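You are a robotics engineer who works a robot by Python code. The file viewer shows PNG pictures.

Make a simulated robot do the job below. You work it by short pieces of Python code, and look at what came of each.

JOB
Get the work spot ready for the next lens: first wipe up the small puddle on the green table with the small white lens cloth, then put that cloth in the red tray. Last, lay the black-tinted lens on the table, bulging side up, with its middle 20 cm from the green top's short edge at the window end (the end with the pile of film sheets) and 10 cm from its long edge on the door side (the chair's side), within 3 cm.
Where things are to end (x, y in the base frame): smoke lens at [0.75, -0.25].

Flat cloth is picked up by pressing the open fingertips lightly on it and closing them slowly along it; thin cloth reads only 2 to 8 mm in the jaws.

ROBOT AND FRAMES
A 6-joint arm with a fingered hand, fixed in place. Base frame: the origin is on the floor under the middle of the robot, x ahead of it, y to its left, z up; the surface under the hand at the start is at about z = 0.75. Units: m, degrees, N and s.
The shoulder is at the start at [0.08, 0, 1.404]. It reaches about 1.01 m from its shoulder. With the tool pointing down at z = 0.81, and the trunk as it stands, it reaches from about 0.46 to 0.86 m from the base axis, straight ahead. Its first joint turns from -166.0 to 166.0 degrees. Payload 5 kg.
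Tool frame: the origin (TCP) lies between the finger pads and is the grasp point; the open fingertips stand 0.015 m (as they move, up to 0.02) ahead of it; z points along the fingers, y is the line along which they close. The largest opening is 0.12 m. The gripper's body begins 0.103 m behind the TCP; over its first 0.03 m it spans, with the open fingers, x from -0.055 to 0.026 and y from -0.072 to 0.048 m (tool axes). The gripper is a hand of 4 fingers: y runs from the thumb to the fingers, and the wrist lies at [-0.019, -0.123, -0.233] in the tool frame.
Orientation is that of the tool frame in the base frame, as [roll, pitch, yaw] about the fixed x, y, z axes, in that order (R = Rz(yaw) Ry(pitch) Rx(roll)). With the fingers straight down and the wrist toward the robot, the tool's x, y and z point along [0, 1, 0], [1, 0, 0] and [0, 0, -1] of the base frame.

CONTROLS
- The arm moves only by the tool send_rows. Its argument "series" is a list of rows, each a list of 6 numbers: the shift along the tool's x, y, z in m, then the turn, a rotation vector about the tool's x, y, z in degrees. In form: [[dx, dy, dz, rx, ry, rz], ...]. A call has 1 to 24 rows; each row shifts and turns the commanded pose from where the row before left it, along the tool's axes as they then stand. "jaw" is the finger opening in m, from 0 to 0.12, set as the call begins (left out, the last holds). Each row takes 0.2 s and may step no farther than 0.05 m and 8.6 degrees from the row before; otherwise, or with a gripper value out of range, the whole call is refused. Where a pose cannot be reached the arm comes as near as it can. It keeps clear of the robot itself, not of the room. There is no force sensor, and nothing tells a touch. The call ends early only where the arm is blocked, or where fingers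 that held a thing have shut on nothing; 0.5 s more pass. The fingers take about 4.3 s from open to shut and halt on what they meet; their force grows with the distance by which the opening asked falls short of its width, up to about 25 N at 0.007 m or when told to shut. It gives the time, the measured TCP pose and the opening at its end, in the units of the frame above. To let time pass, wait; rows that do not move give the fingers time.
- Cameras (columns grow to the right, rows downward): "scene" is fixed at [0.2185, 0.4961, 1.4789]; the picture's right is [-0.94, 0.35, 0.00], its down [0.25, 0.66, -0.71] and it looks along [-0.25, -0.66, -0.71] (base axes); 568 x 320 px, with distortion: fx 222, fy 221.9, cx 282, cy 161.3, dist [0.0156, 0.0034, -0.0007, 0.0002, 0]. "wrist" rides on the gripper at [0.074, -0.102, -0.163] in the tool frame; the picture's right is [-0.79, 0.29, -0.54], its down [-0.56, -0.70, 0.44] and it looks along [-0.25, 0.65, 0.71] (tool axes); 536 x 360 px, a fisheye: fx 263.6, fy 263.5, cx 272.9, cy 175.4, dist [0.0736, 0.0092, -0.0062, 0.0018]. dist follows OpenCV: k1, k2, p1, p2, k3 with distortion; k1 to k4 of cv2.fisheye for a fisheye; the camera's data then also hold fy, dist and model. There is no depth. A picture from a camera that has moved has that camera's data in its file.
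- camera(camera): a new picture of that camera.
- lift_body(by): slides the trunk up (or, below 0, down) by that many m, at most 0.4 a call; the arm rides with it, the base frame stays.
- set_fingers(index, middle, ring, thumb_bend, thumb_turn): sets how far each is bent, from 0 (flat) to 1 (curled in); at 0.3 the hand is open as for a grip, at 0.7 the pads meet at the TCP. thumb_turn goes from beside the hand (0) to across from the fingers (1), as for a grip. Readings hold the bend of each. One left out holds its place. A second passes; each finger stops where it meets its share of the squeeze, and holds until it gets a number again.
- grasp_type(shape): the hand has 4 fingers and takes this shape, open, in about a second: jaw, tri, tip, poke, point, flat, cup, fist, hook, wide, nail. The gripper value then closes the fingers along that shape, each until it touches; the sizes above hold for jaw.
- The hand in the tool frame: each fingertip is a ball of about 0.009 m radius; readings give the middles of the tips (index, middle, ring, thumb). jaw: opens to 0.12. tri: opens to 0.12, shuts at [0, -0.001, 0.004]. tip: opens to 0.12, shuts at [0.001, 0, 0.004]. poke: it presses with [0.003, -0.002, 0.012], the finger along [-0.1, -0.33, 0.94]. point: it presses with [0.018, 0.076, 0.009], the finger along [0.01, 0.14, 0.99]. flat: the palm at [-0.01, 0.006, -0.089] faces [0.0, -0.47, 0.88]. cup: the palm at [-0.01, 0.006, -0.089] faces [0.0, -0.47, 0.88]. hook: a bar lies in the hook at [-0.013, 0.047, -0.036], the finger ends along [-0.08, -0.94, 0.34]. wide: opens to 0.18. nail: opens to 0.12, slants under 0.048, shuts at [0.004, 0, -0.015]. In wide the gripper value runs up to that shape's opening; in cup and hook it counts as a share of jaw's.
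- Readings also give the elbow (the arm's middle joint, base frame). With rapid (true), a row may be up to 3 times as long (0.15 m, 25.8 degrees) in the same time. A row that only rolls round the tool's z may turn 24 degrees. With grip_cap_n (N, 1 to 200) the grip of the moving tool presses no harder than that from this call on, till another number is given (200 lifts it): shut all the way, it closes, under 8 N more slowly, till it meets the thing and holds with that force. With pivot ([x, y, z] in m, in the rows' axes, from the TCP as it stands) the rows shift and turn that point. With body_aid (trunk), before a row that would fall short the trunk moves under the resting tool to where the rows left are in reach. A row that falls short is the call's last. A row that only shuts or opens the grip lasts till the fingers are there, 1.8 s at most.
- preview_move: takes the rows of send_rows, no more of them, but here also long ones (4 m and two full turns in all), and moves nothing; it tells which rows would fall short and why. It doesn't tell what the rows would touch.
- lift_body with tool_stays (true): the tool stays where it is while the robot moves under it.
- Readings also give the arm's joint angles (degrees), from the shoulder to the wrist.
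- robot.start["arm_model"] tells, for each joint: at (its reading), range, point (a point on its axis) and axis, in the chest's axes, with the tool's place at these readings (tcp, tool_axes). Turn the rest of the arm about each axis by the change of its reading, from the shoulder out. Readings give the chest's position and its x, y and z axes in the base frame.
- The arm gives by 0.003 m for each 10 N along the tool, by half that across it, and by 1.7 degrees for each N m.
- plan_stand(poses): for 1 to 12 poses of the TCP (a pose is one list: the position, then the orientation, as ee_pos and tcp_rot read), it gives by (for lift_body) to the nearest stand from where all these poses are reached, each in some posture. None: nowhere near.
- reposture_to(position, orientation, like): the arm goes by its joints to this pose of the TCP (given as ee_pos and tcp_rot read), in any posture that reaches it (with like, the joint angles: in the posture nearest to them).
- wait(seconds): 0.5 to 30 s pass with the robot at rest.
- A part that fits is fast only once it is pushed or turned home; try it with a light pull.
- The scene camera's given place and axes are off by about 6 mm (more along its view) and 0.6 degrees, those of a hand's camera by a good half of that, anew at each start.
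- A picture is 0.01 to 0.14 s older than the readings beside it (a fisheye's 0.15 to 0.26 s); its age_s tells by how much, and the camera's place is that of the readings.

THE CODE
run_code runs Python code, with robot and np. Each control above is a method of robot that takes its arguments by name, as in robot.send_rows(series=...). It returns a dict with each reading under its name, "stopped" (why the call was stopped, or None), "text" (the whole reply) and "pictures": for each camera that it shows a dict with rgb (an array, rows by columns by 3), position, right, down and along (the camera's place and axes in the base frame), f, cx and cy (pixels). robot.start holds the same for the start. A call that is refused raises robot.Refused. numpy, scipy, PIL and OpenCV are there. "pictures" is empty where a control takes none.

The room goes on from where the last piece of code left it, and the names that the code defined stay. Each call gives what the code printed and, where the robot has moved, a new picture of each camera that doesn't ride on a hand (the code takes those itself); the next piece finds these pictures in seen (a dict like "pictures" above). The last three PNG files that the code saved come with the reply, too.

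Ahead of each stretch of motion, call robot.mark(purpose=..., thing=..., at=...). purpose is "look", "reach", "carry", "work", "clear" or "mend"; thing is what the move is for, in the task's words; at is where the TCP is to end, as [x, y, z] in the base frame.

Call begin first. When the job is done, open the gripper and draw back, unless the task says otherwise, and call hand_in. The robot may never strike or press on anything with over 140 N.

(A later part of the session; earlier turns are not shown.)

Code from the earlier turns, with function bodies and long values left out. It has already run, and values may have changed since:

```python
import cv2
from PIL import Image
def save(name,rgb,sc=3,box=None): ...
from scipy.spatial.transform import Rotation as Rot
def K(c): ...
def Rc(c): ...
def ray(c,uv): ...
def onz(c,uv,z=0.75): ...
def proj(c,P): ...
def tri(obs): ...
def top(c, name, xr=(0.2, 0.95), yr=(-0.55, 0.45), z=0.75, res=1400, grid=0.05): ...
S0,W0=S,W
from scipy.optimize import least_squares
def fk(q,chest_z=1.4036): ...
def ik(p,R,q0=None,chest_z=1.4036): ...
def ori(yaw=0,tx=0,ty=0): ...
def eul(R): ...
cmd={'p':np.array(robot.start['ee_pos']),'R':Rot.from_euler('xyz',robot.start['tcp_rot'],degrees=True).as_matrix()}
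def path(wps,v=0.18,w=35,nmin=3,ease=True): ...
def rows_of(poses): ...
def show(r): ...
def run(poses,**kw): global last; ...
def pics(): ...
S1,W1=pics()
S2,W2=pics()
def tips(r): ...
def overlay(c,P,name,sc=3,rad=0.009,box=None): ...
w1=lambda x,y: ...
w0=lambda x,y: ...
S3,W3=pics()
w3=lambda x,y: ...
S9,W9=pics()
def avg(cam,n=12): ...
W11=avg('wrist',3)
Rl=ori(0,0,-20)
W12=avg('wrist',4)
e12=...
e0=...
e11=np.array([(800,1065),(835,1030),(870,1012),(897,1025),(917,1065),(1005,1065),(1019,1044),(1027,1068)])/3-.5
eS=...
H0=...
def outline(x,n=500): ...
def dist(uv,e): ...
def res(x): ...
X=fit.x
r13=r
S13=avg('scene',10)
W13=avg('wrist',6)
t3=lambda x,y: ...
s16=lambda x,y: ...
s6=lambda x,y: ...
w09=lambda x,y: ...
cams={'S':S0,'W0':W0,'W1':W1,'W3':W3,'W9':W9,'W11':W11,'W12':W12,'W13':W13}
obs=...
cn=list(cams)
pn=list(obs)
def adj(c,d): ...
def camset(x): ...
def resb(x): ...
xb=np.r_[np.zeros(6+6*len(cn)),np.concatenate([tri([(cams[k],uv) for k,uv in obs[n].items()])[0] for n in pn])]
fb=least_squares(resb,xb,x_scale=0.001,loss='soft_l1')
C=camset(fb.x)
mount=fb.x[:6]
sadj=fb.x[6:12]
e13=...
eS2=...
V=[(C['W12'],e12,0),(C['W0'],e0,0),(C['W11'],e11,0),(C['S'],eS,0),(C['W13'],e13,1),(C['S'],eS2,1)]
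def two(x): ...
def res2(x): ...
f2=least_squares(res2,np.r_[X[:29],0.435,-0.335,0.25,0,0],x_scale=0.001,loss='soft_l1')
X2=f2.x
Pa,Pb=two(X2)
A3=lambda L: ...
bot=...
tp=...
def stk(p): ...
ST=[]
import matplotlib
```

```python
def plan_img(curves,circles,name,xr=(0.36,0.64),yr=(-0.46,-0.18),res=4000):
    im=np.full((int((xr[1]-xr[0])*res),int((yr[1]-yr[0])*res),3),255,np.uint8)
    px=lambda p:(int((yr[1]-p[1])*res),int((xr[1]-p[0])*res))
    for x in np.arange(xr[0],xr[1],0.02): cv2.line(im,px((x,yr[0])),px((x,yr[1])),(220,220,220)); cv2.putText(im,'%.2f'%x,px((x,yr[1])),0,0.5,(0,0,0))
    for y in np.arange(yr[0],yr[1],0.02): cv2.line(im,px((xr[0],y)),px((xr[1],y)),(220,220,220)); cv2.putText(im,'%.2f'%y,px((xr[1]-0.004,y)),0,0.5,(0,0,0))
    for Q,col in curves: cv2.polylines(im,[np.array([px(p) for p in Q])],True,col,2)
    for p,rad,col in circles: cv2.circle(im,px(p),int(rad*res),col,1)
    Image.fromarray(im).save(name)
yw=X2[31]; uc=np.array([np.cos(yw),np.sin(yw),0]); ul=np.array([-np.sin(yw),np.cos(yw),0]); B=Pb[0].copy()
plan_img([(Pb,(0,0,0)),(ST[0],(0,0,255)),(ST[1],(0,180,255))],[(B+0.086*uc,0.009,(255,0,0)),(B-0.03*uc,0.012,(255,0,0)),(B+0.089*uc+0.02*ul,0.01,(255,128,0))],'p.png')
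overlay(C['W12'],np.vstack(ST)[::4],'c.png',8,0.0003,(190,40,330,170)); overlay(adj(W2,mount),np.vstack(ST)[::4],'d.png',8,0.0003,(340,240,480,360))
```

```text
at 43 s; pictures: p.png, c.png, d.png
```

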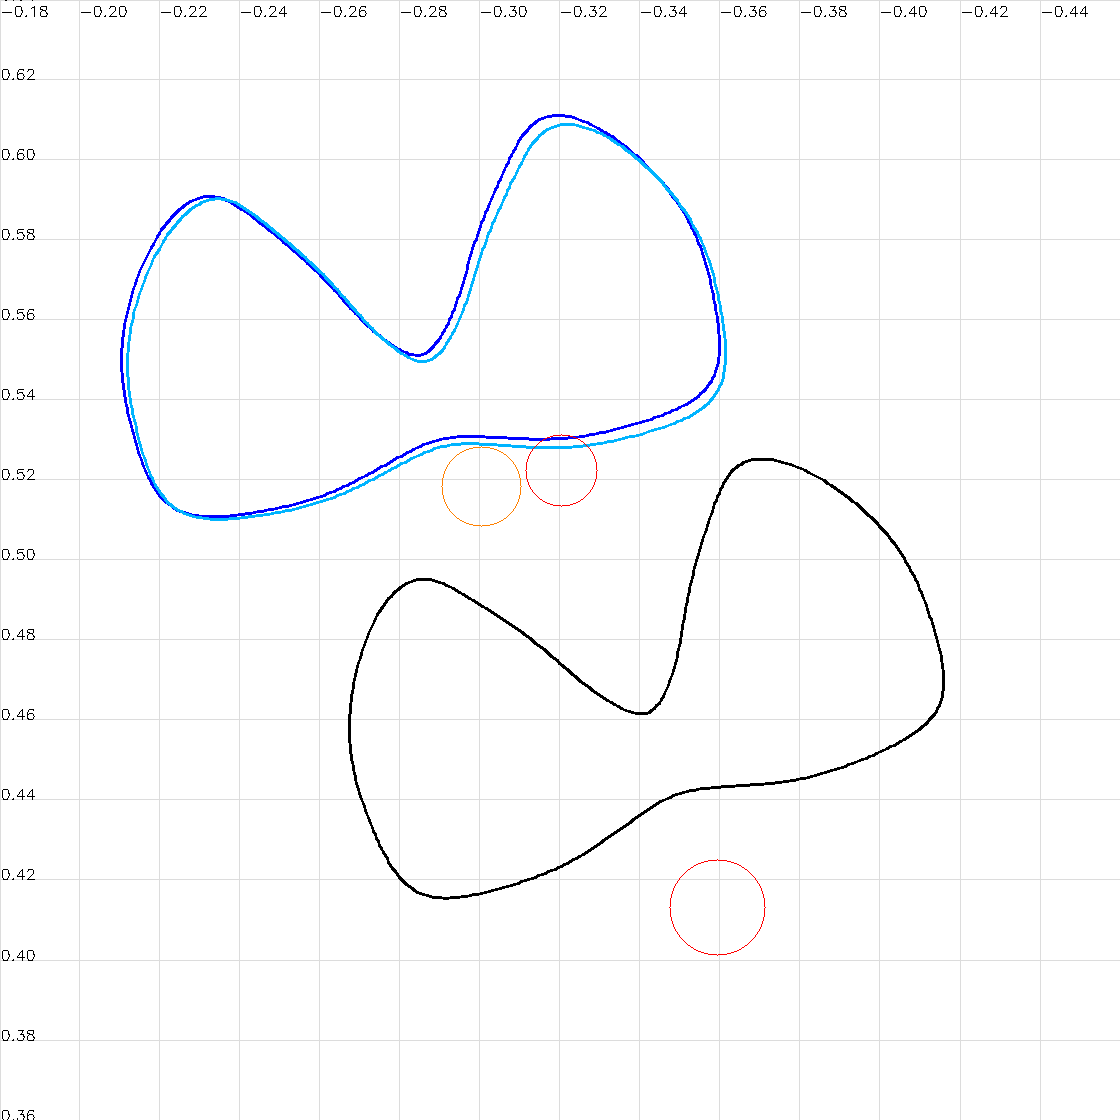

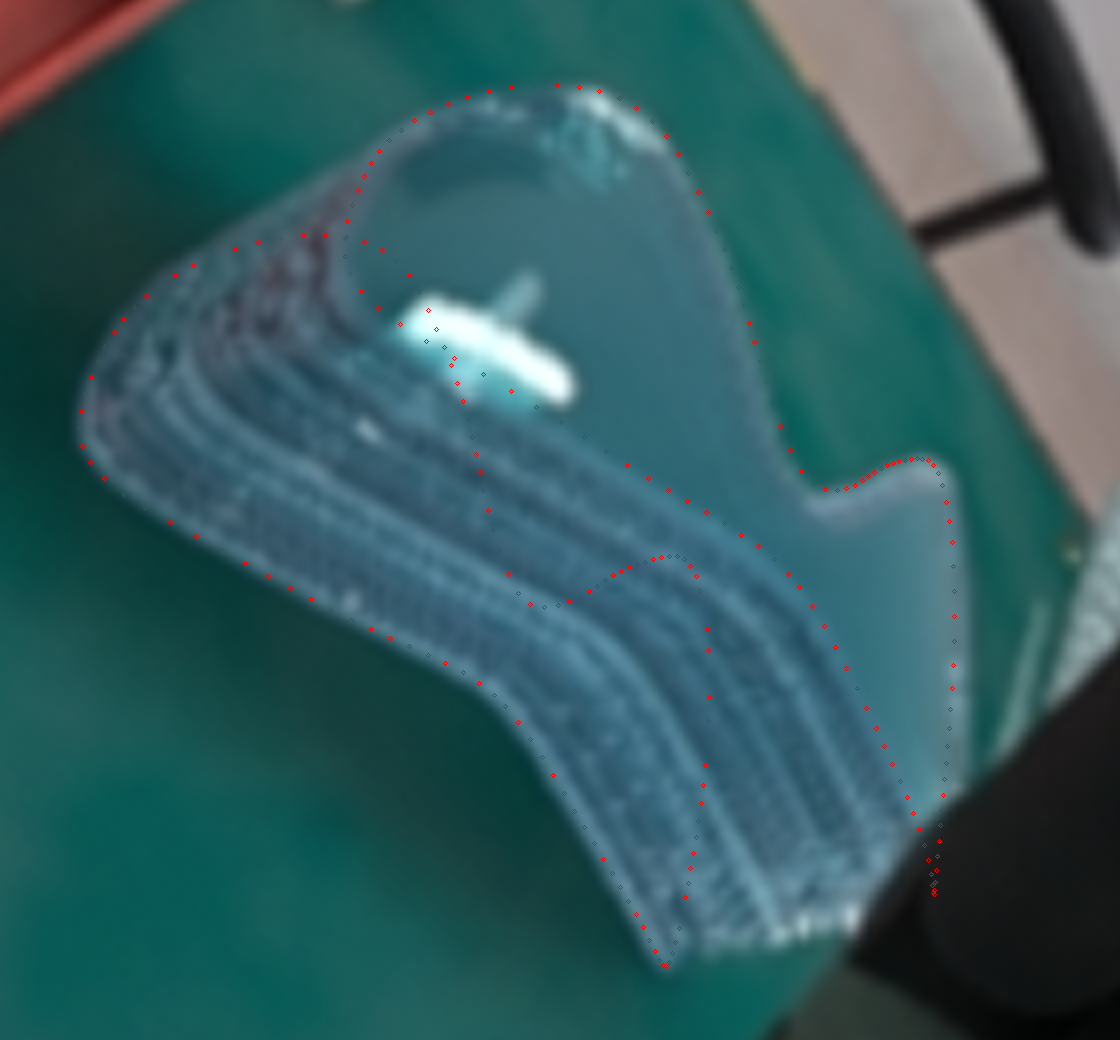

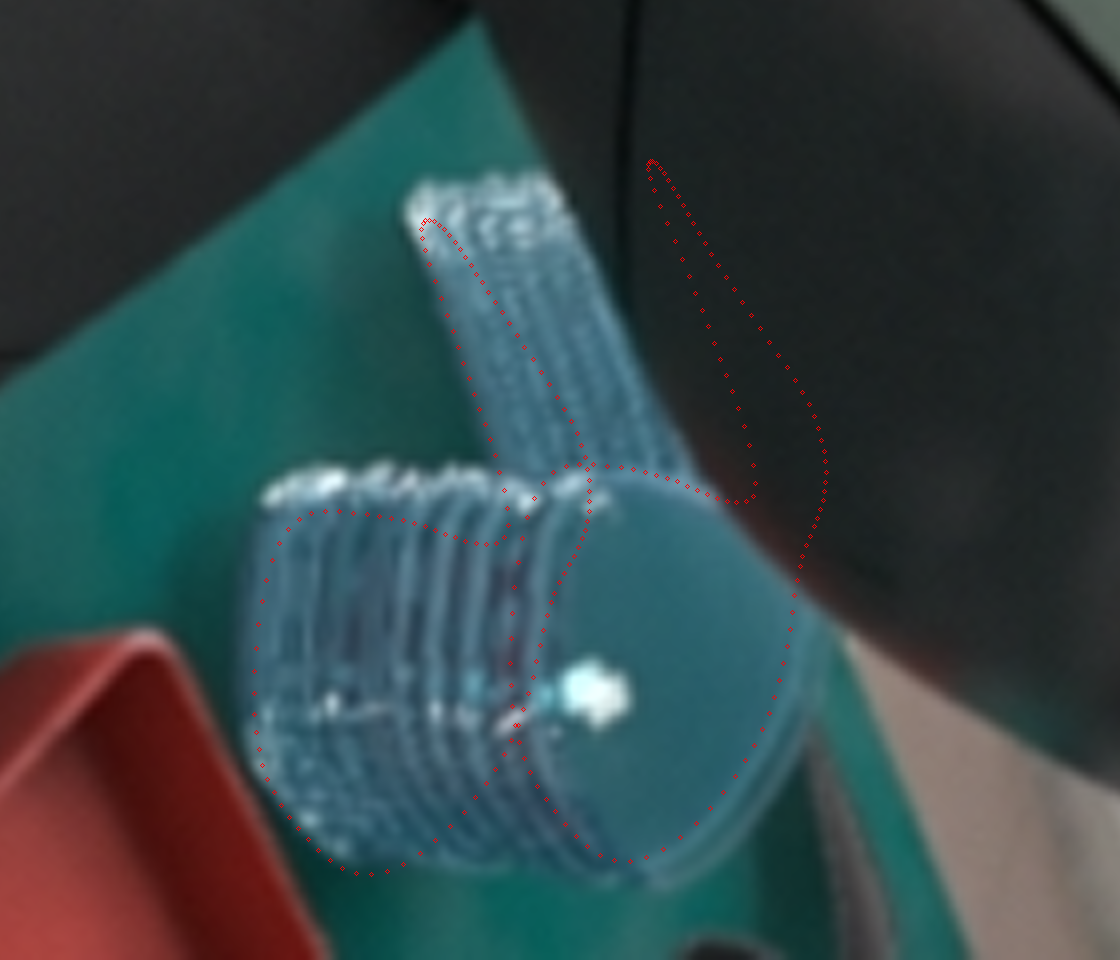

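```python
Rt13=Rot.from_euler('xyz',r13['tcp_rot'],degrees=True).as_matrix(); cT=adj(W13,mount)
oT=Rt13.T@(cT['position']-np.array(r13['ee_pos']))
def intool(uv,x):
    d=Rt13.T@ray(cT,uv)[0]; return oT+d*(x-oT[0])/d[0]
print('jaw .045: PIP',intool(w3(1030,45),0.021),'DIP',intool(w3(878,225),0.018))
print('jaw 0: PIP',intool(w3(968,215),0.021),'DIP',intool(w3(800,415),0.018))
print('jaw .06: PIP',intool(t3(900,420),0.021),'DIP',intool(t3(833,503),0.018))
print('jaw .12: PIP',intool(t3(905,415),0.021),'DIP',intool(t3(848,462),0.018),'MCP',intool(t3(1010,345),0.024))
pole=onz(C['S'],[s16(870,178)],0.777)[0]; print('pole',pole)
def poleclear(poses,q0):
    out=[]
    for p,R in poses:
        q0,e=ik(p,R,q0,1.3243); pts=fk(q0,1.3243)[2]; a,b=pts[3][:2],pts[5][:2]
        t=np.clip((pole[:2]-a)@(b-a)/((b-a)@(b-a)),0,1); out.append(round(float(np.linalg.norm(a+t*(b-a)-pole[:2])),3))
    return out,q0.round(0)
Rl2=ori(20,0,-10)
idxp=B+0.0855*uc+0.040*ul; idxp[2]=0.7675
pg2=idxp-Rl2@np.array([0,0.064,0.004]); print(idxp,pg2)
poses=path([((0.378,-0.327,0.815),ori(0,0,-20)),((0.425,-0.305,0.835),ori(5,0,-17)),(pg2+[-0.008,0,0.05],Rl2)],v=0.1,w=25)
print(len(poses),poleclear(poses,r13['joint angles']))
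for th,cz in ((70,1.3243),(80,1.3243),(80,1.27)):
    R=ori(th,0,-10); p=np.array([0.75,-0.254,0.773])+0.04*np.array([-np.sin(np.radians(th)),np.cos(np.radians(th)),0])
    q,e=ik(p,R,[33,46,0,39,41,-74,-110],cz); print(th,cz,q.round(0),e)
```

```text
jaw .045: PIP [ 0.021   0.0485 -0.0409] DIP [ 0.018   0.0434 -0.0093]
jaw 0: PIP [ 0.021   0.0221 -0.0405] DIP [ 0.018   0.014  -0.0089]
jaw .06: PIP [ 0.021   0.0556 -0.0419] DIP [ 0.018   0.0482 -0.0103]
jaw .12: PIP [ 0.021   0.056  -0.0439] DIP [ 0.018   0.0668 -0.0091] MCP [ 0.024   0.0369 -0.0889]
pole [ 0.2538 -0.3765  0.777 ]
[ 0.5084 -0.2828  0.7675] [ 0.448  -0.304   0.7714]
11 ([0.106, 0.107, 0.11, 0.111, 0.115, 0.119, 0.11, 0.099, 0.089, 0.084, 0.081], array([ 54.,   7.,   0., 112.,  33., -97., -67.]))
70 1.3243 [  31.   50.    0.   31.   39.  -82. -110.] 6.038555759088113e-14
80 1.3243 [  32.   60.    0.   12.   38.  -79. -125.] 0.006830013270502044
80 1.27 [  32.   55.    0.   31.   38.  -92. -116.] 1.9723150072624443e-16
at 43 s; pictures: none, as the robot has not moved
```

```python
robot.mark(purpose='mend',thing='black-tinted lens',at=[0.448,-0.304,0.771])
bias=np.array([0.0018,-0.0018,-0.0006])
p0=cmd['p'].copy()
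poses=[(p0+[0.003,0.001,0.013],Rl),(p0+[0.009,0.004,0.032],Rl)]
cmd['p']=poses[-1][0]
pp=path([((0.39,-0.322,0.822),ori(1,0,-19.5)),((0.425,-0.306,0.83),ori(7,0,-16)),(pg2-bias+[-0.007,0,0.04],Rl2)],v=0.08,w=12,ease=False)
cmd['p']=p0; poses+=pp+[pp[-1]]
print(len(poses),poleclear(poses,r13['joint angles']))
print(robot.preview_move(series=rows_of(poses))['text'])
r=run(poses,jaw=0.108)
S14=adj(avg('scene',4),sadj); W14=adj(avg('wrist',4),mount); r14=r
print(tips(r))
overlay(S14,np.vstack([Pb[::5]]),'s.png',9,0.0003,(100,80,260,210)); overlay(W14,np.vstack([Pb[::4],ST[1][::4]]),'w.png',6,0.0003,(160,90,380,340))
```

```text
14 ([0.107, 0.11, 0.112, 0.111, 0.112, 0.112, 0.107, 0.102, 0.098, 0.094, 0.089, 0.085, 0.082, 0.082], array([ 54.,   6.,   0., 111.,  33., -95., -68.]))
every row is in reach
fingertips at the last pose, as now bent (base frame): [[0.467, -0.294, 0.807], [0.438, -0.308, 0.869], [0.441, -0.327, 0.883], [0.414, -0.315, 0.808]]
{'stopped': None, 'time_s': 46.1, 'ee_pos': [0.4412, -0.3045, 0.8125], 'tcp_rot': [179.6, 10.2, 110.0], 'gripper_width': 0.1105, 'bend': [0.33, 0.93, 0.95, 0.33, 0.98], 'fingertips': [[-0.0001, 0.0628, 0.0048], [-0.0122, -0.0044, -0.0558], [-0.033, -0.0073, -0.0658], [0.0002, -0.0642, 0.0042]], 'joint angles': [54.0, 6.3, 0.0, 110.8, 33.1, -95.1, -68.0], 'chest position': [0.0006, 0.0, 1.3243]}
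cmd [ 0.4392 -0.3022  0.812 ] [180.  10. 110.] err [ 0.002  -0.0023  0.0005]
[[ 0.5005 -0.2838  0.8082]
 [ 0.4374 -0.3081  0.8695]
 [ 0.441  -0.3267  0.8831]
 [ 0.3811 -0.327   0.8079]]
at 46 s; pictures: scene, s.png, w.png
```

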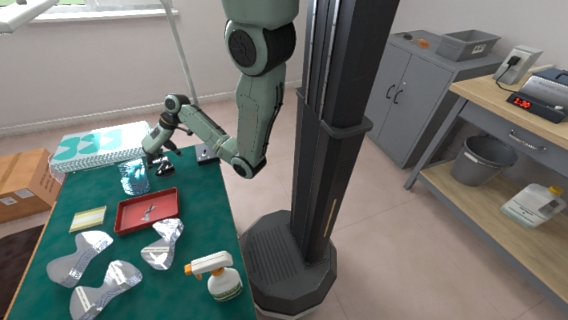

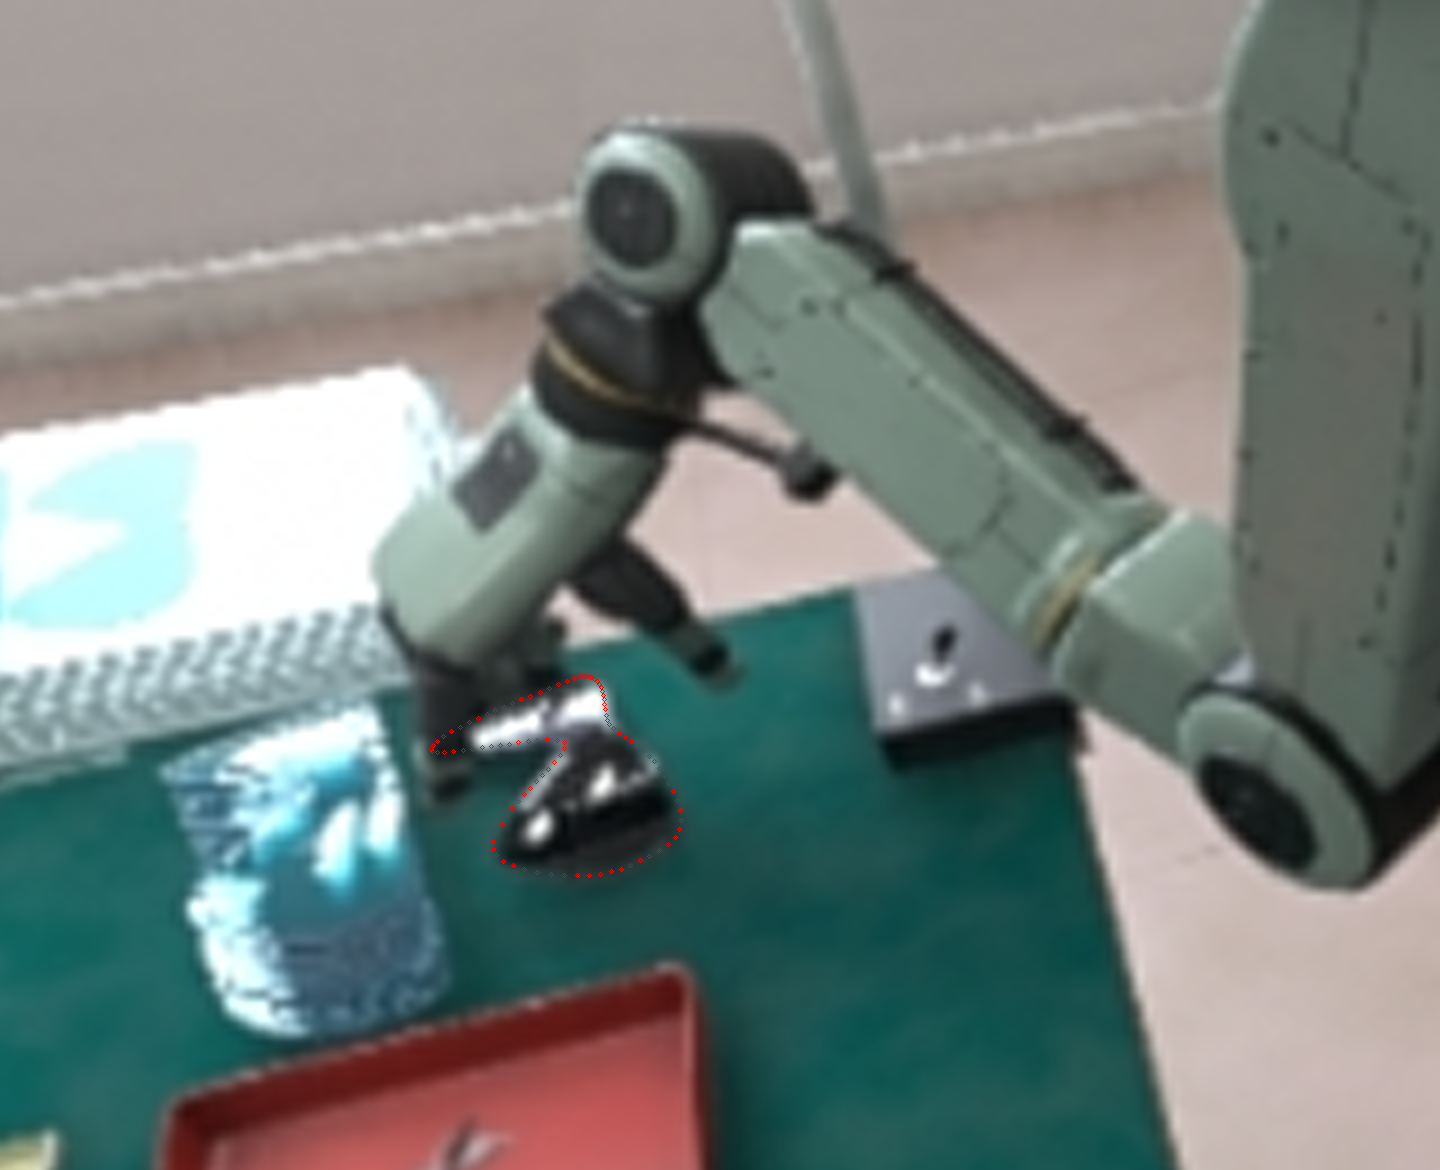

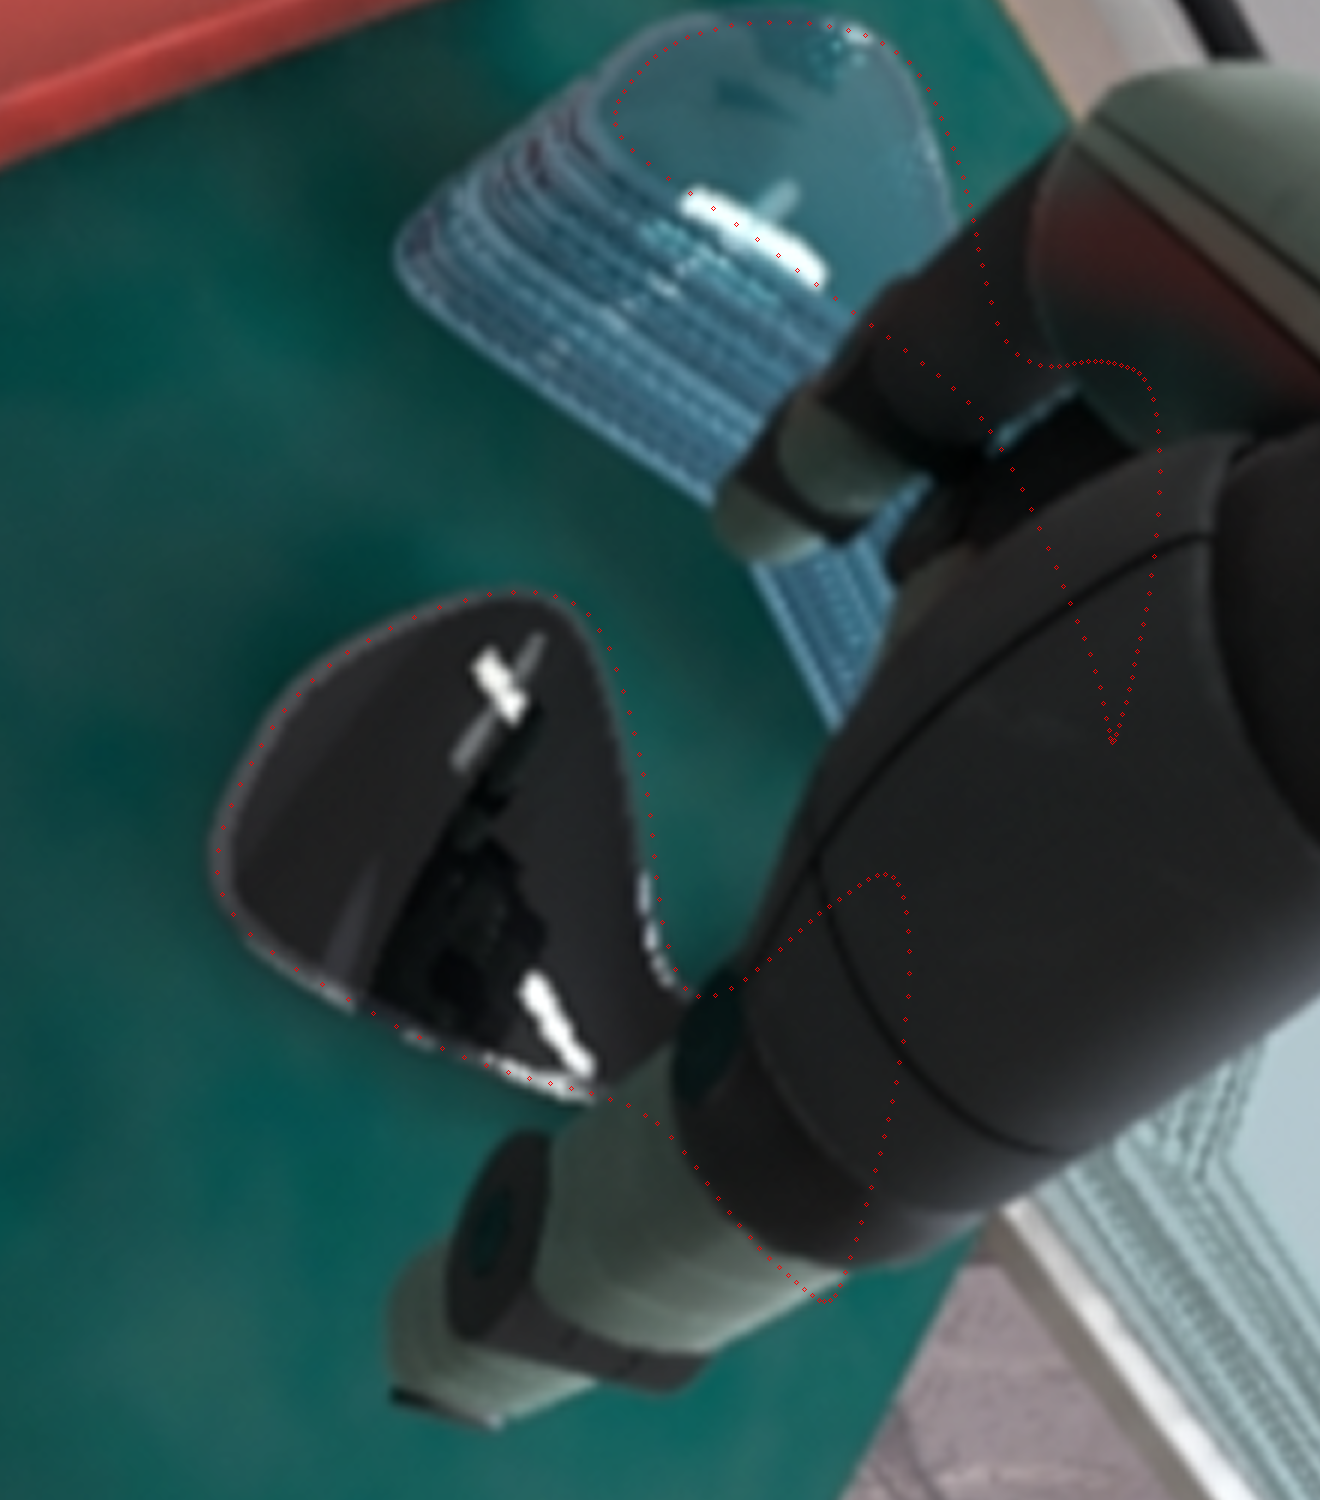

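```python
pg2c=pg2-bias+0.0015*uc+0.0015*ul
poses=path([(pg2c+[0,0,0.018],Rl2),(pg2c+[0,0,0.004],Rl2)],v=0.035)
r=run(poses)
S15=adj(avg('scene',3),sadj); W15=adj(avg('wrist',3),mount); r15=r
T=tips(r); print(T,(T[[0,3]]-B)@np.c_[ul,uc])
overlay(S15,np.vstack([Pb[::5]]),'s.png',9,0.0003,(100,80,260,210)); overlay(W15,np.vstack([Pb[::4],ST[1][::4]]),'w.png',5,0.0003,(160,40,380,340))
```

```text
{'stopped': None, 'time_s': 48.0, 'ee_pos': [0.4482, -0.3022, 0.7758], 'tcp_rot': [179.6, 10.3, 110.0], 'gripper_width': 0.1105, 'bend': [0.33, 0.93, 0.95, 0.33, 0.98], 'fingertips': [[-0.0001, 0.0628, 0.0048], [-0.0122, -0.0044, -0.0558], [-0.033, -0.0073, -0.0658], [0.0002, -0.0642, 0.0042]], 'joint angles': [52.9, 5.1, 0.0, 105.8, 32.5, -89.3, -70.5], 'chest position': [0.0004, 0.0001, 1.3243]}
cmd [ 0.4471 -0.3003  0.776 ] [180.  10. 110.] err [ 0.0011 -0.0019 -0.0002]
[[ 0.5075 -0.2815  0.7715]
 [ 0.4444 -0.3057  0.8329]
 [ 0.448  -0.3243  0.8464]
 [ 0.3881 -0.3247  0.7712]] [[ 0.0414  0.0851]
 [ 0.041  -0.0419]]
at 48 s; pictures: scene, s.png, w.png
```

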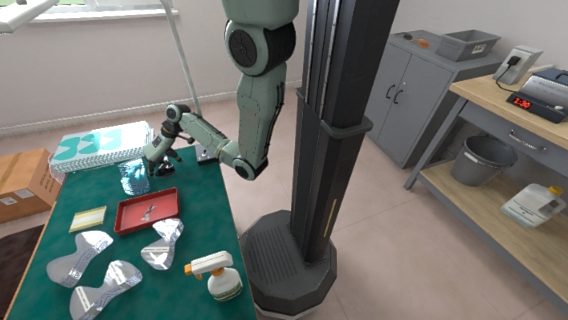

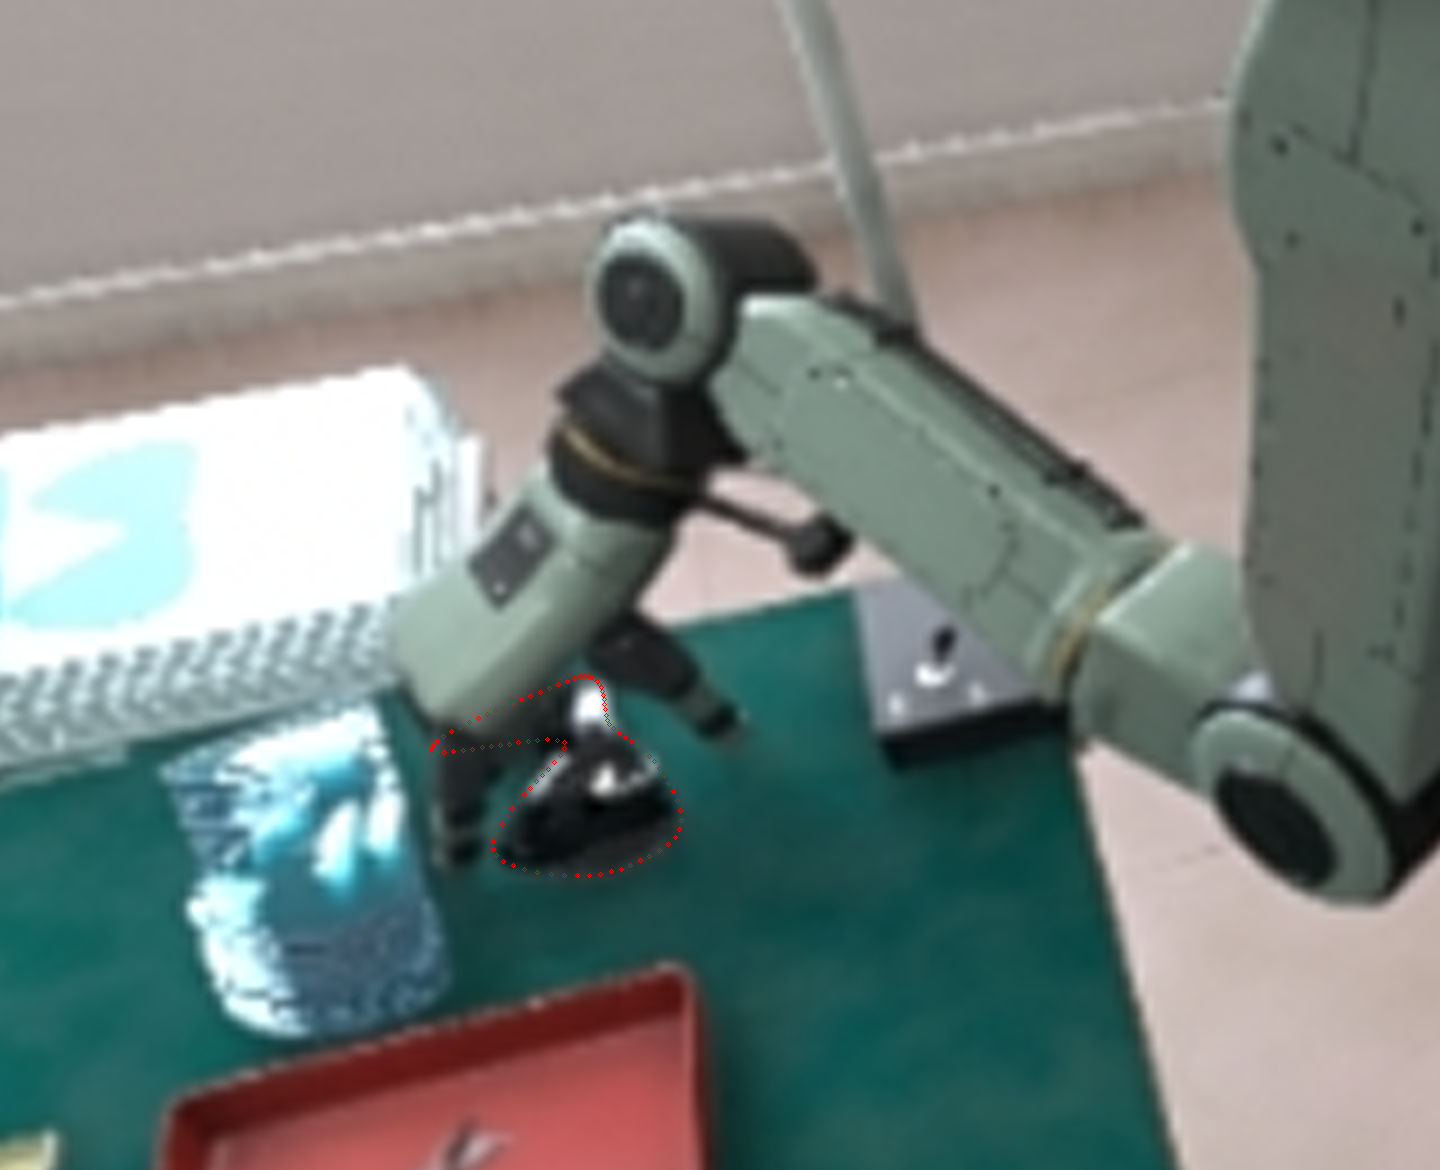

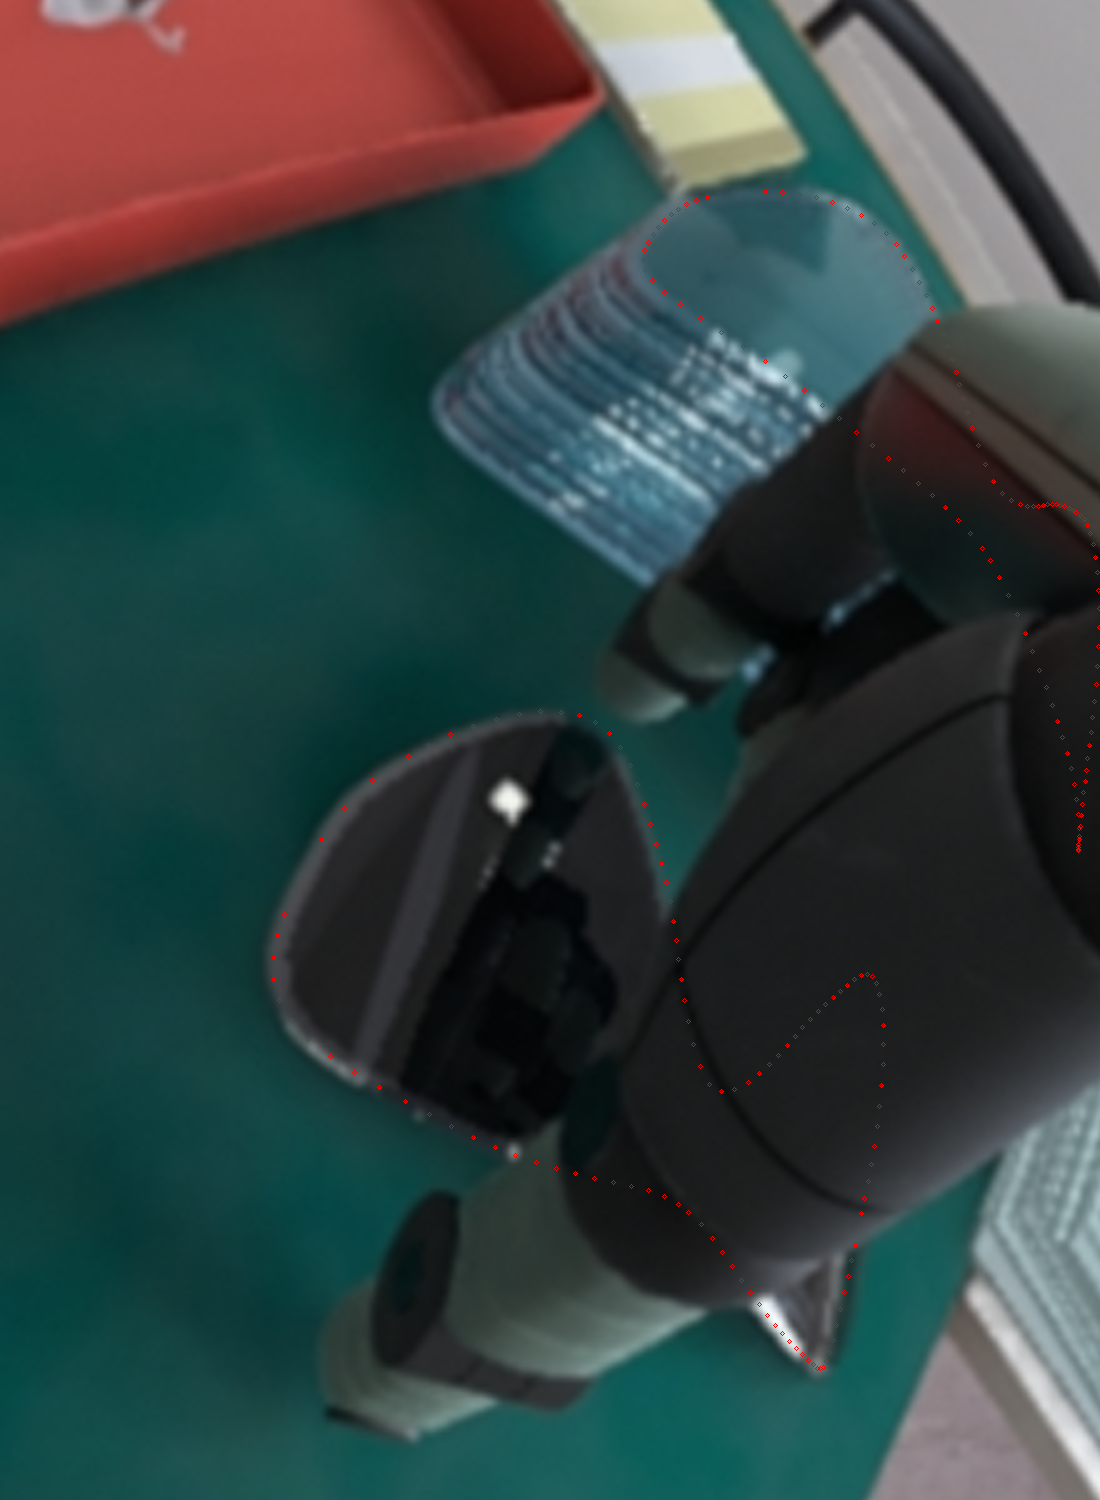

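```python
p0=cmd['p'].copy()
dz=[0.003,0.0045]+[0.0045]*9; dc=[0,0.001,0.0022,0.0036,0.005,0.0064,0.0075,0.008,0.008,0.008,0.008]
poses=[(p0+c*uc+0.001*ul*min(1,i/2)-[0,0,z],Rl2) for i,(z,c) in enumerate(zip(dz,dc))]
r=run(poses,jaw=0.0,grip_cap_n=5)
S16=adj(avg('scene',3),sadj); W16=adj(avg('wrist',3),mount); r16=r
T=tips(r); print(T,(T[[0,3]]-B)@np.c_[ul,uc])
overlay(S16,np.vstack([Pb[::5]]),'s.png',9,0.0003,(100,80,260,210)); overlay(W16,np.vstack([Pb[::4],ST[1][::4]]),'w.png',5,0.0003,(160,40,380,340))
```

```text
{'stopped': None, 'time_s': 50.7, 'ee_pos': [0.455, -0.2986, 0.7726], 'tcp_rot': [179.7, 10.3, 110.0], 'gripper_width': 0.0743, 'bend': [0.46, 0.97, 0.98, 0.44, 1.0], 'fingertips': [[0.0001, 0.0444, 0.0048], [-0.0117, -0.0041, -0.0632], [-0.0331, -0.0088, -0.0708], [0.0001, -0.0482, 0.0038]], 'joint angles': [51.8, 5.0, 0.0, 105.3, 32.1, -88.1, -69.9], 'chest position': [0.0005, 0.0001, 1.3243]}
cmd [ 0.4543 -0.2966  0.7715] [-180.   10.  110.] err [ 0.0007 -0.002   0.0011]
[[ 0.497  -0.2841  0.7681]
 [ 0.4509 -0.3003  0.8369]
 [ 0.4532 -0.3205  0.8481]
 [ 0.4099 -0.3157  0.7686]] [[ 0.0426  0.0743]
 [ 0.0422 -0.0183]]
at 51 s; pictures: scene, s.png, w.png
```

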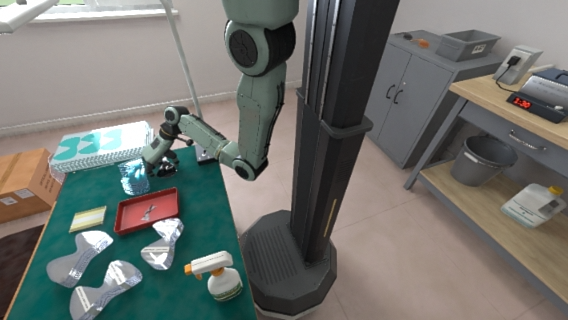

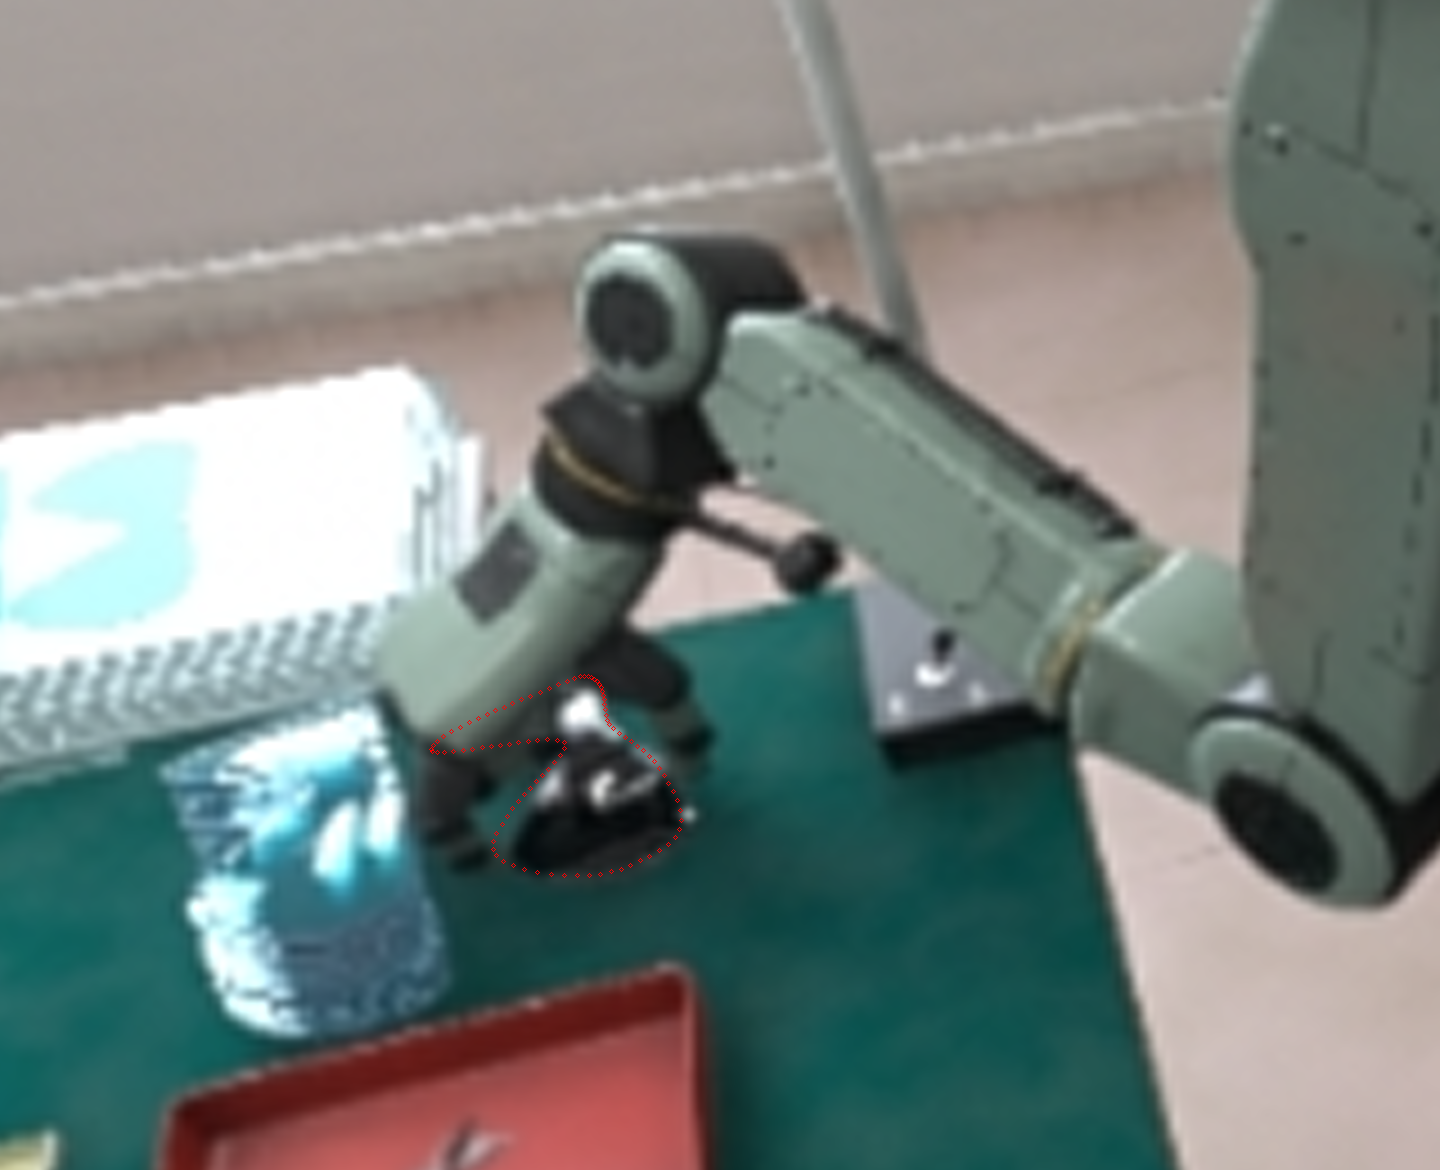

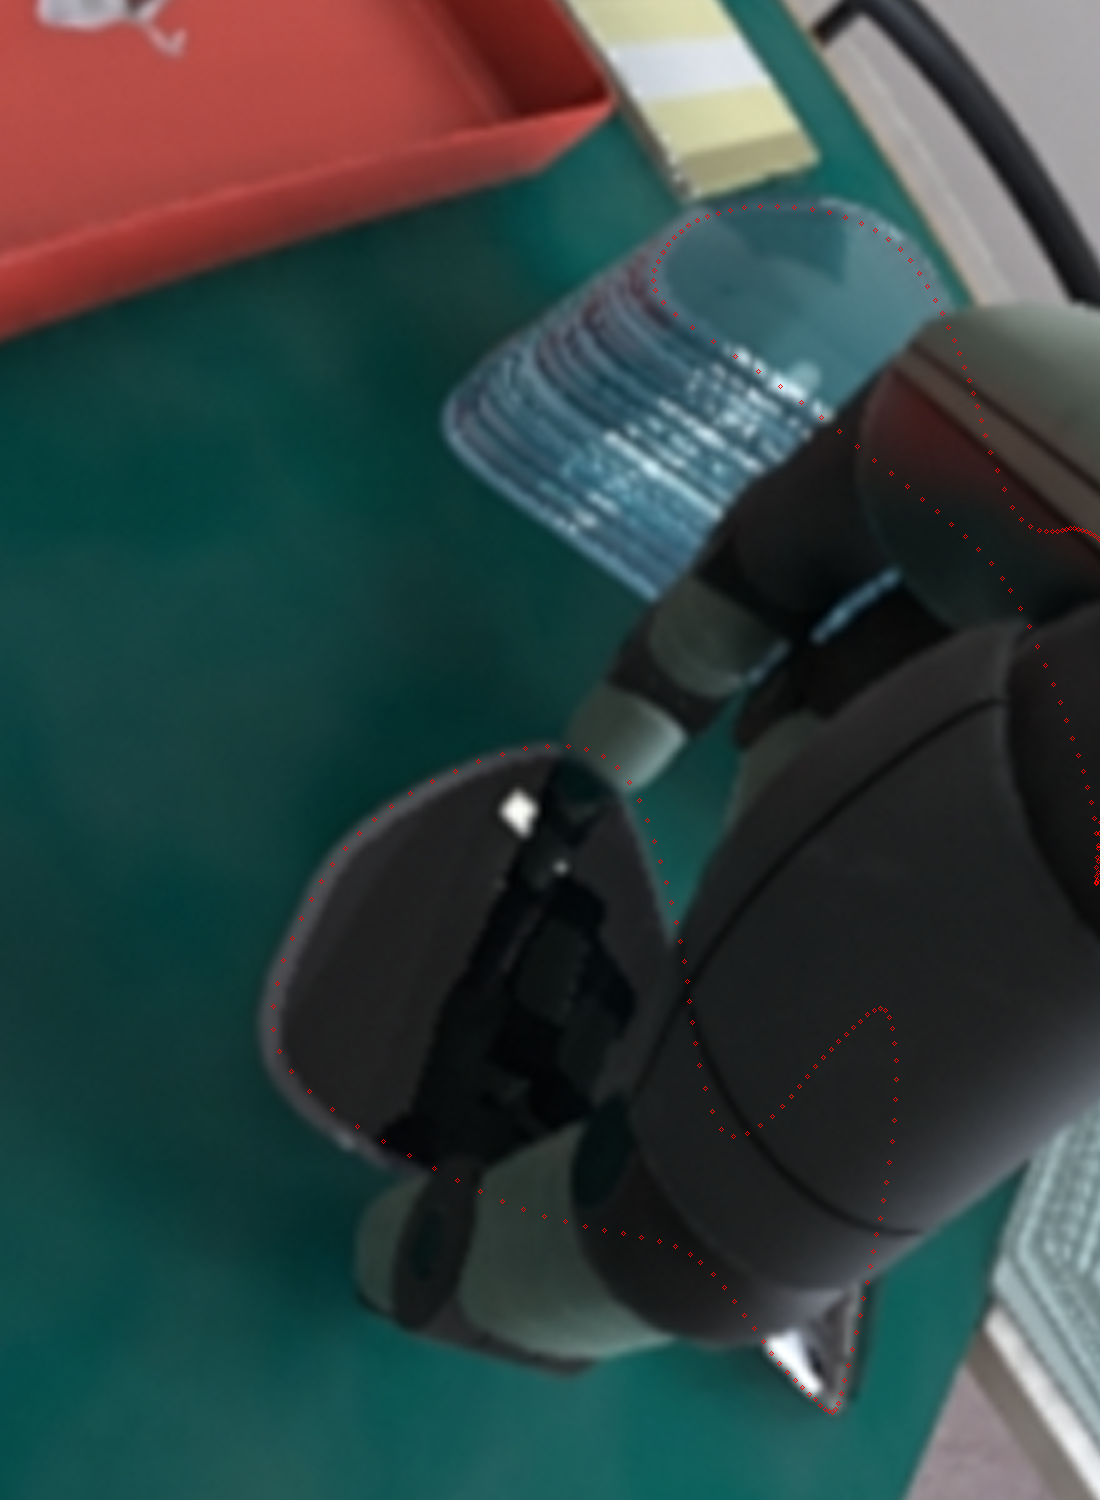

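```python
rc=robot.camera(camera='wrist'); print(rc['text'][:400])
print(np.abs(rc['pictures']['wrist']['rgb'].astype(int)-W16['rgb'])[170:300,200:320].mean())
robot.mark(purpose='carry',thing='black-tinted lens',at=[0.71,-0.245,0.774])
p0=cmd['p'].copy()
poses=[(p0+[-0.2*z,0,z],Rl2) for z in (0.002,0.006,0.012,0.019,0.026,0.03)]
r=run(poses)
S17=adj(avg('scene',3),sadj); W17=adj(avg('wrist',3),mount); r17=r
dP=np.array(r17['ee_pos'])-r16['ee_pos']
overlay(S17,np.vstack([Pb[::5]+dP]),'s.png',9,0.0003,(100,80,260,210)); overlay(W17,np.vstack([Pb[::4]+dP]),'w.png',5,0.0003,(160,40,380,340))
```

```text
taken
1.3986538461538462
{'stopped': 'stopped in row 6: the held thing left the tool; the commanded pose is now the measured one', 'time_s': 52.2, 'ee_pos': [0.4492, -0.2986, 0.8017], 'tcp_rot': [179.6, 10.3, 110.0], 'gripper_width': 0.0444, 'bend': [0.56, 0.93, 0.96, 0.55, 1.0], 'fingertips': [[-0.0002, 0.0288, 0.0044], [-0.0116, -0.0051, -0.0567], [-0.0328, -0.0075, -0.066], [0.0002, -0.0335, 0.0031]], 'joint angles': [52.5, 5.7, 0.0, 109.5, 32.4, -92.6, -67.9], 'chest position': [0.0003, 0.0, 1.3244]}
cmd [ 0.4483 -0.2966  0.8015] [-180.   10.  110.] err [ 0.0009 -0.002   0.0002]
time_s: 52.2
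ee_pos: [0.4492, -0.2986, 0.8017]
tcp_rot: [179.6, 10.3, 110.0]
gripper_width: 0.0444
shape: tip
bend: [0.56, 0.93, 0.96, 0.55, 1.0]
fingertips: [[-0.0002, 0.0288, 0.0044], [-0.0116, -0.0051, -0.0567], [-0.0328, -0.0075, -0.066], [0.0002, -0.0335, 0.0031]]
joint angles: [52.5, 5.7, 0.0, 109.5, 32.4, -92.6, -67.9]
elbow: [0.1304, -0.0621, 0.9232]
joints allow a turn about the tool's z of: [150.0, -40.0]
trunk travel left (down, up): [-0.604, 0.236]
chest position: [0.0003, 0.0, 1.3244]
chest axes: [[1.0, 0.0, 0.0001], [0.0, 1.0, 0.0001], [-0.0001, -0.0001, 1.0]]
stopped in row 6: the held thing left the tool; the commanded pose is now the measured one
at 53 s; pictures: scene, s.png, w.png
```

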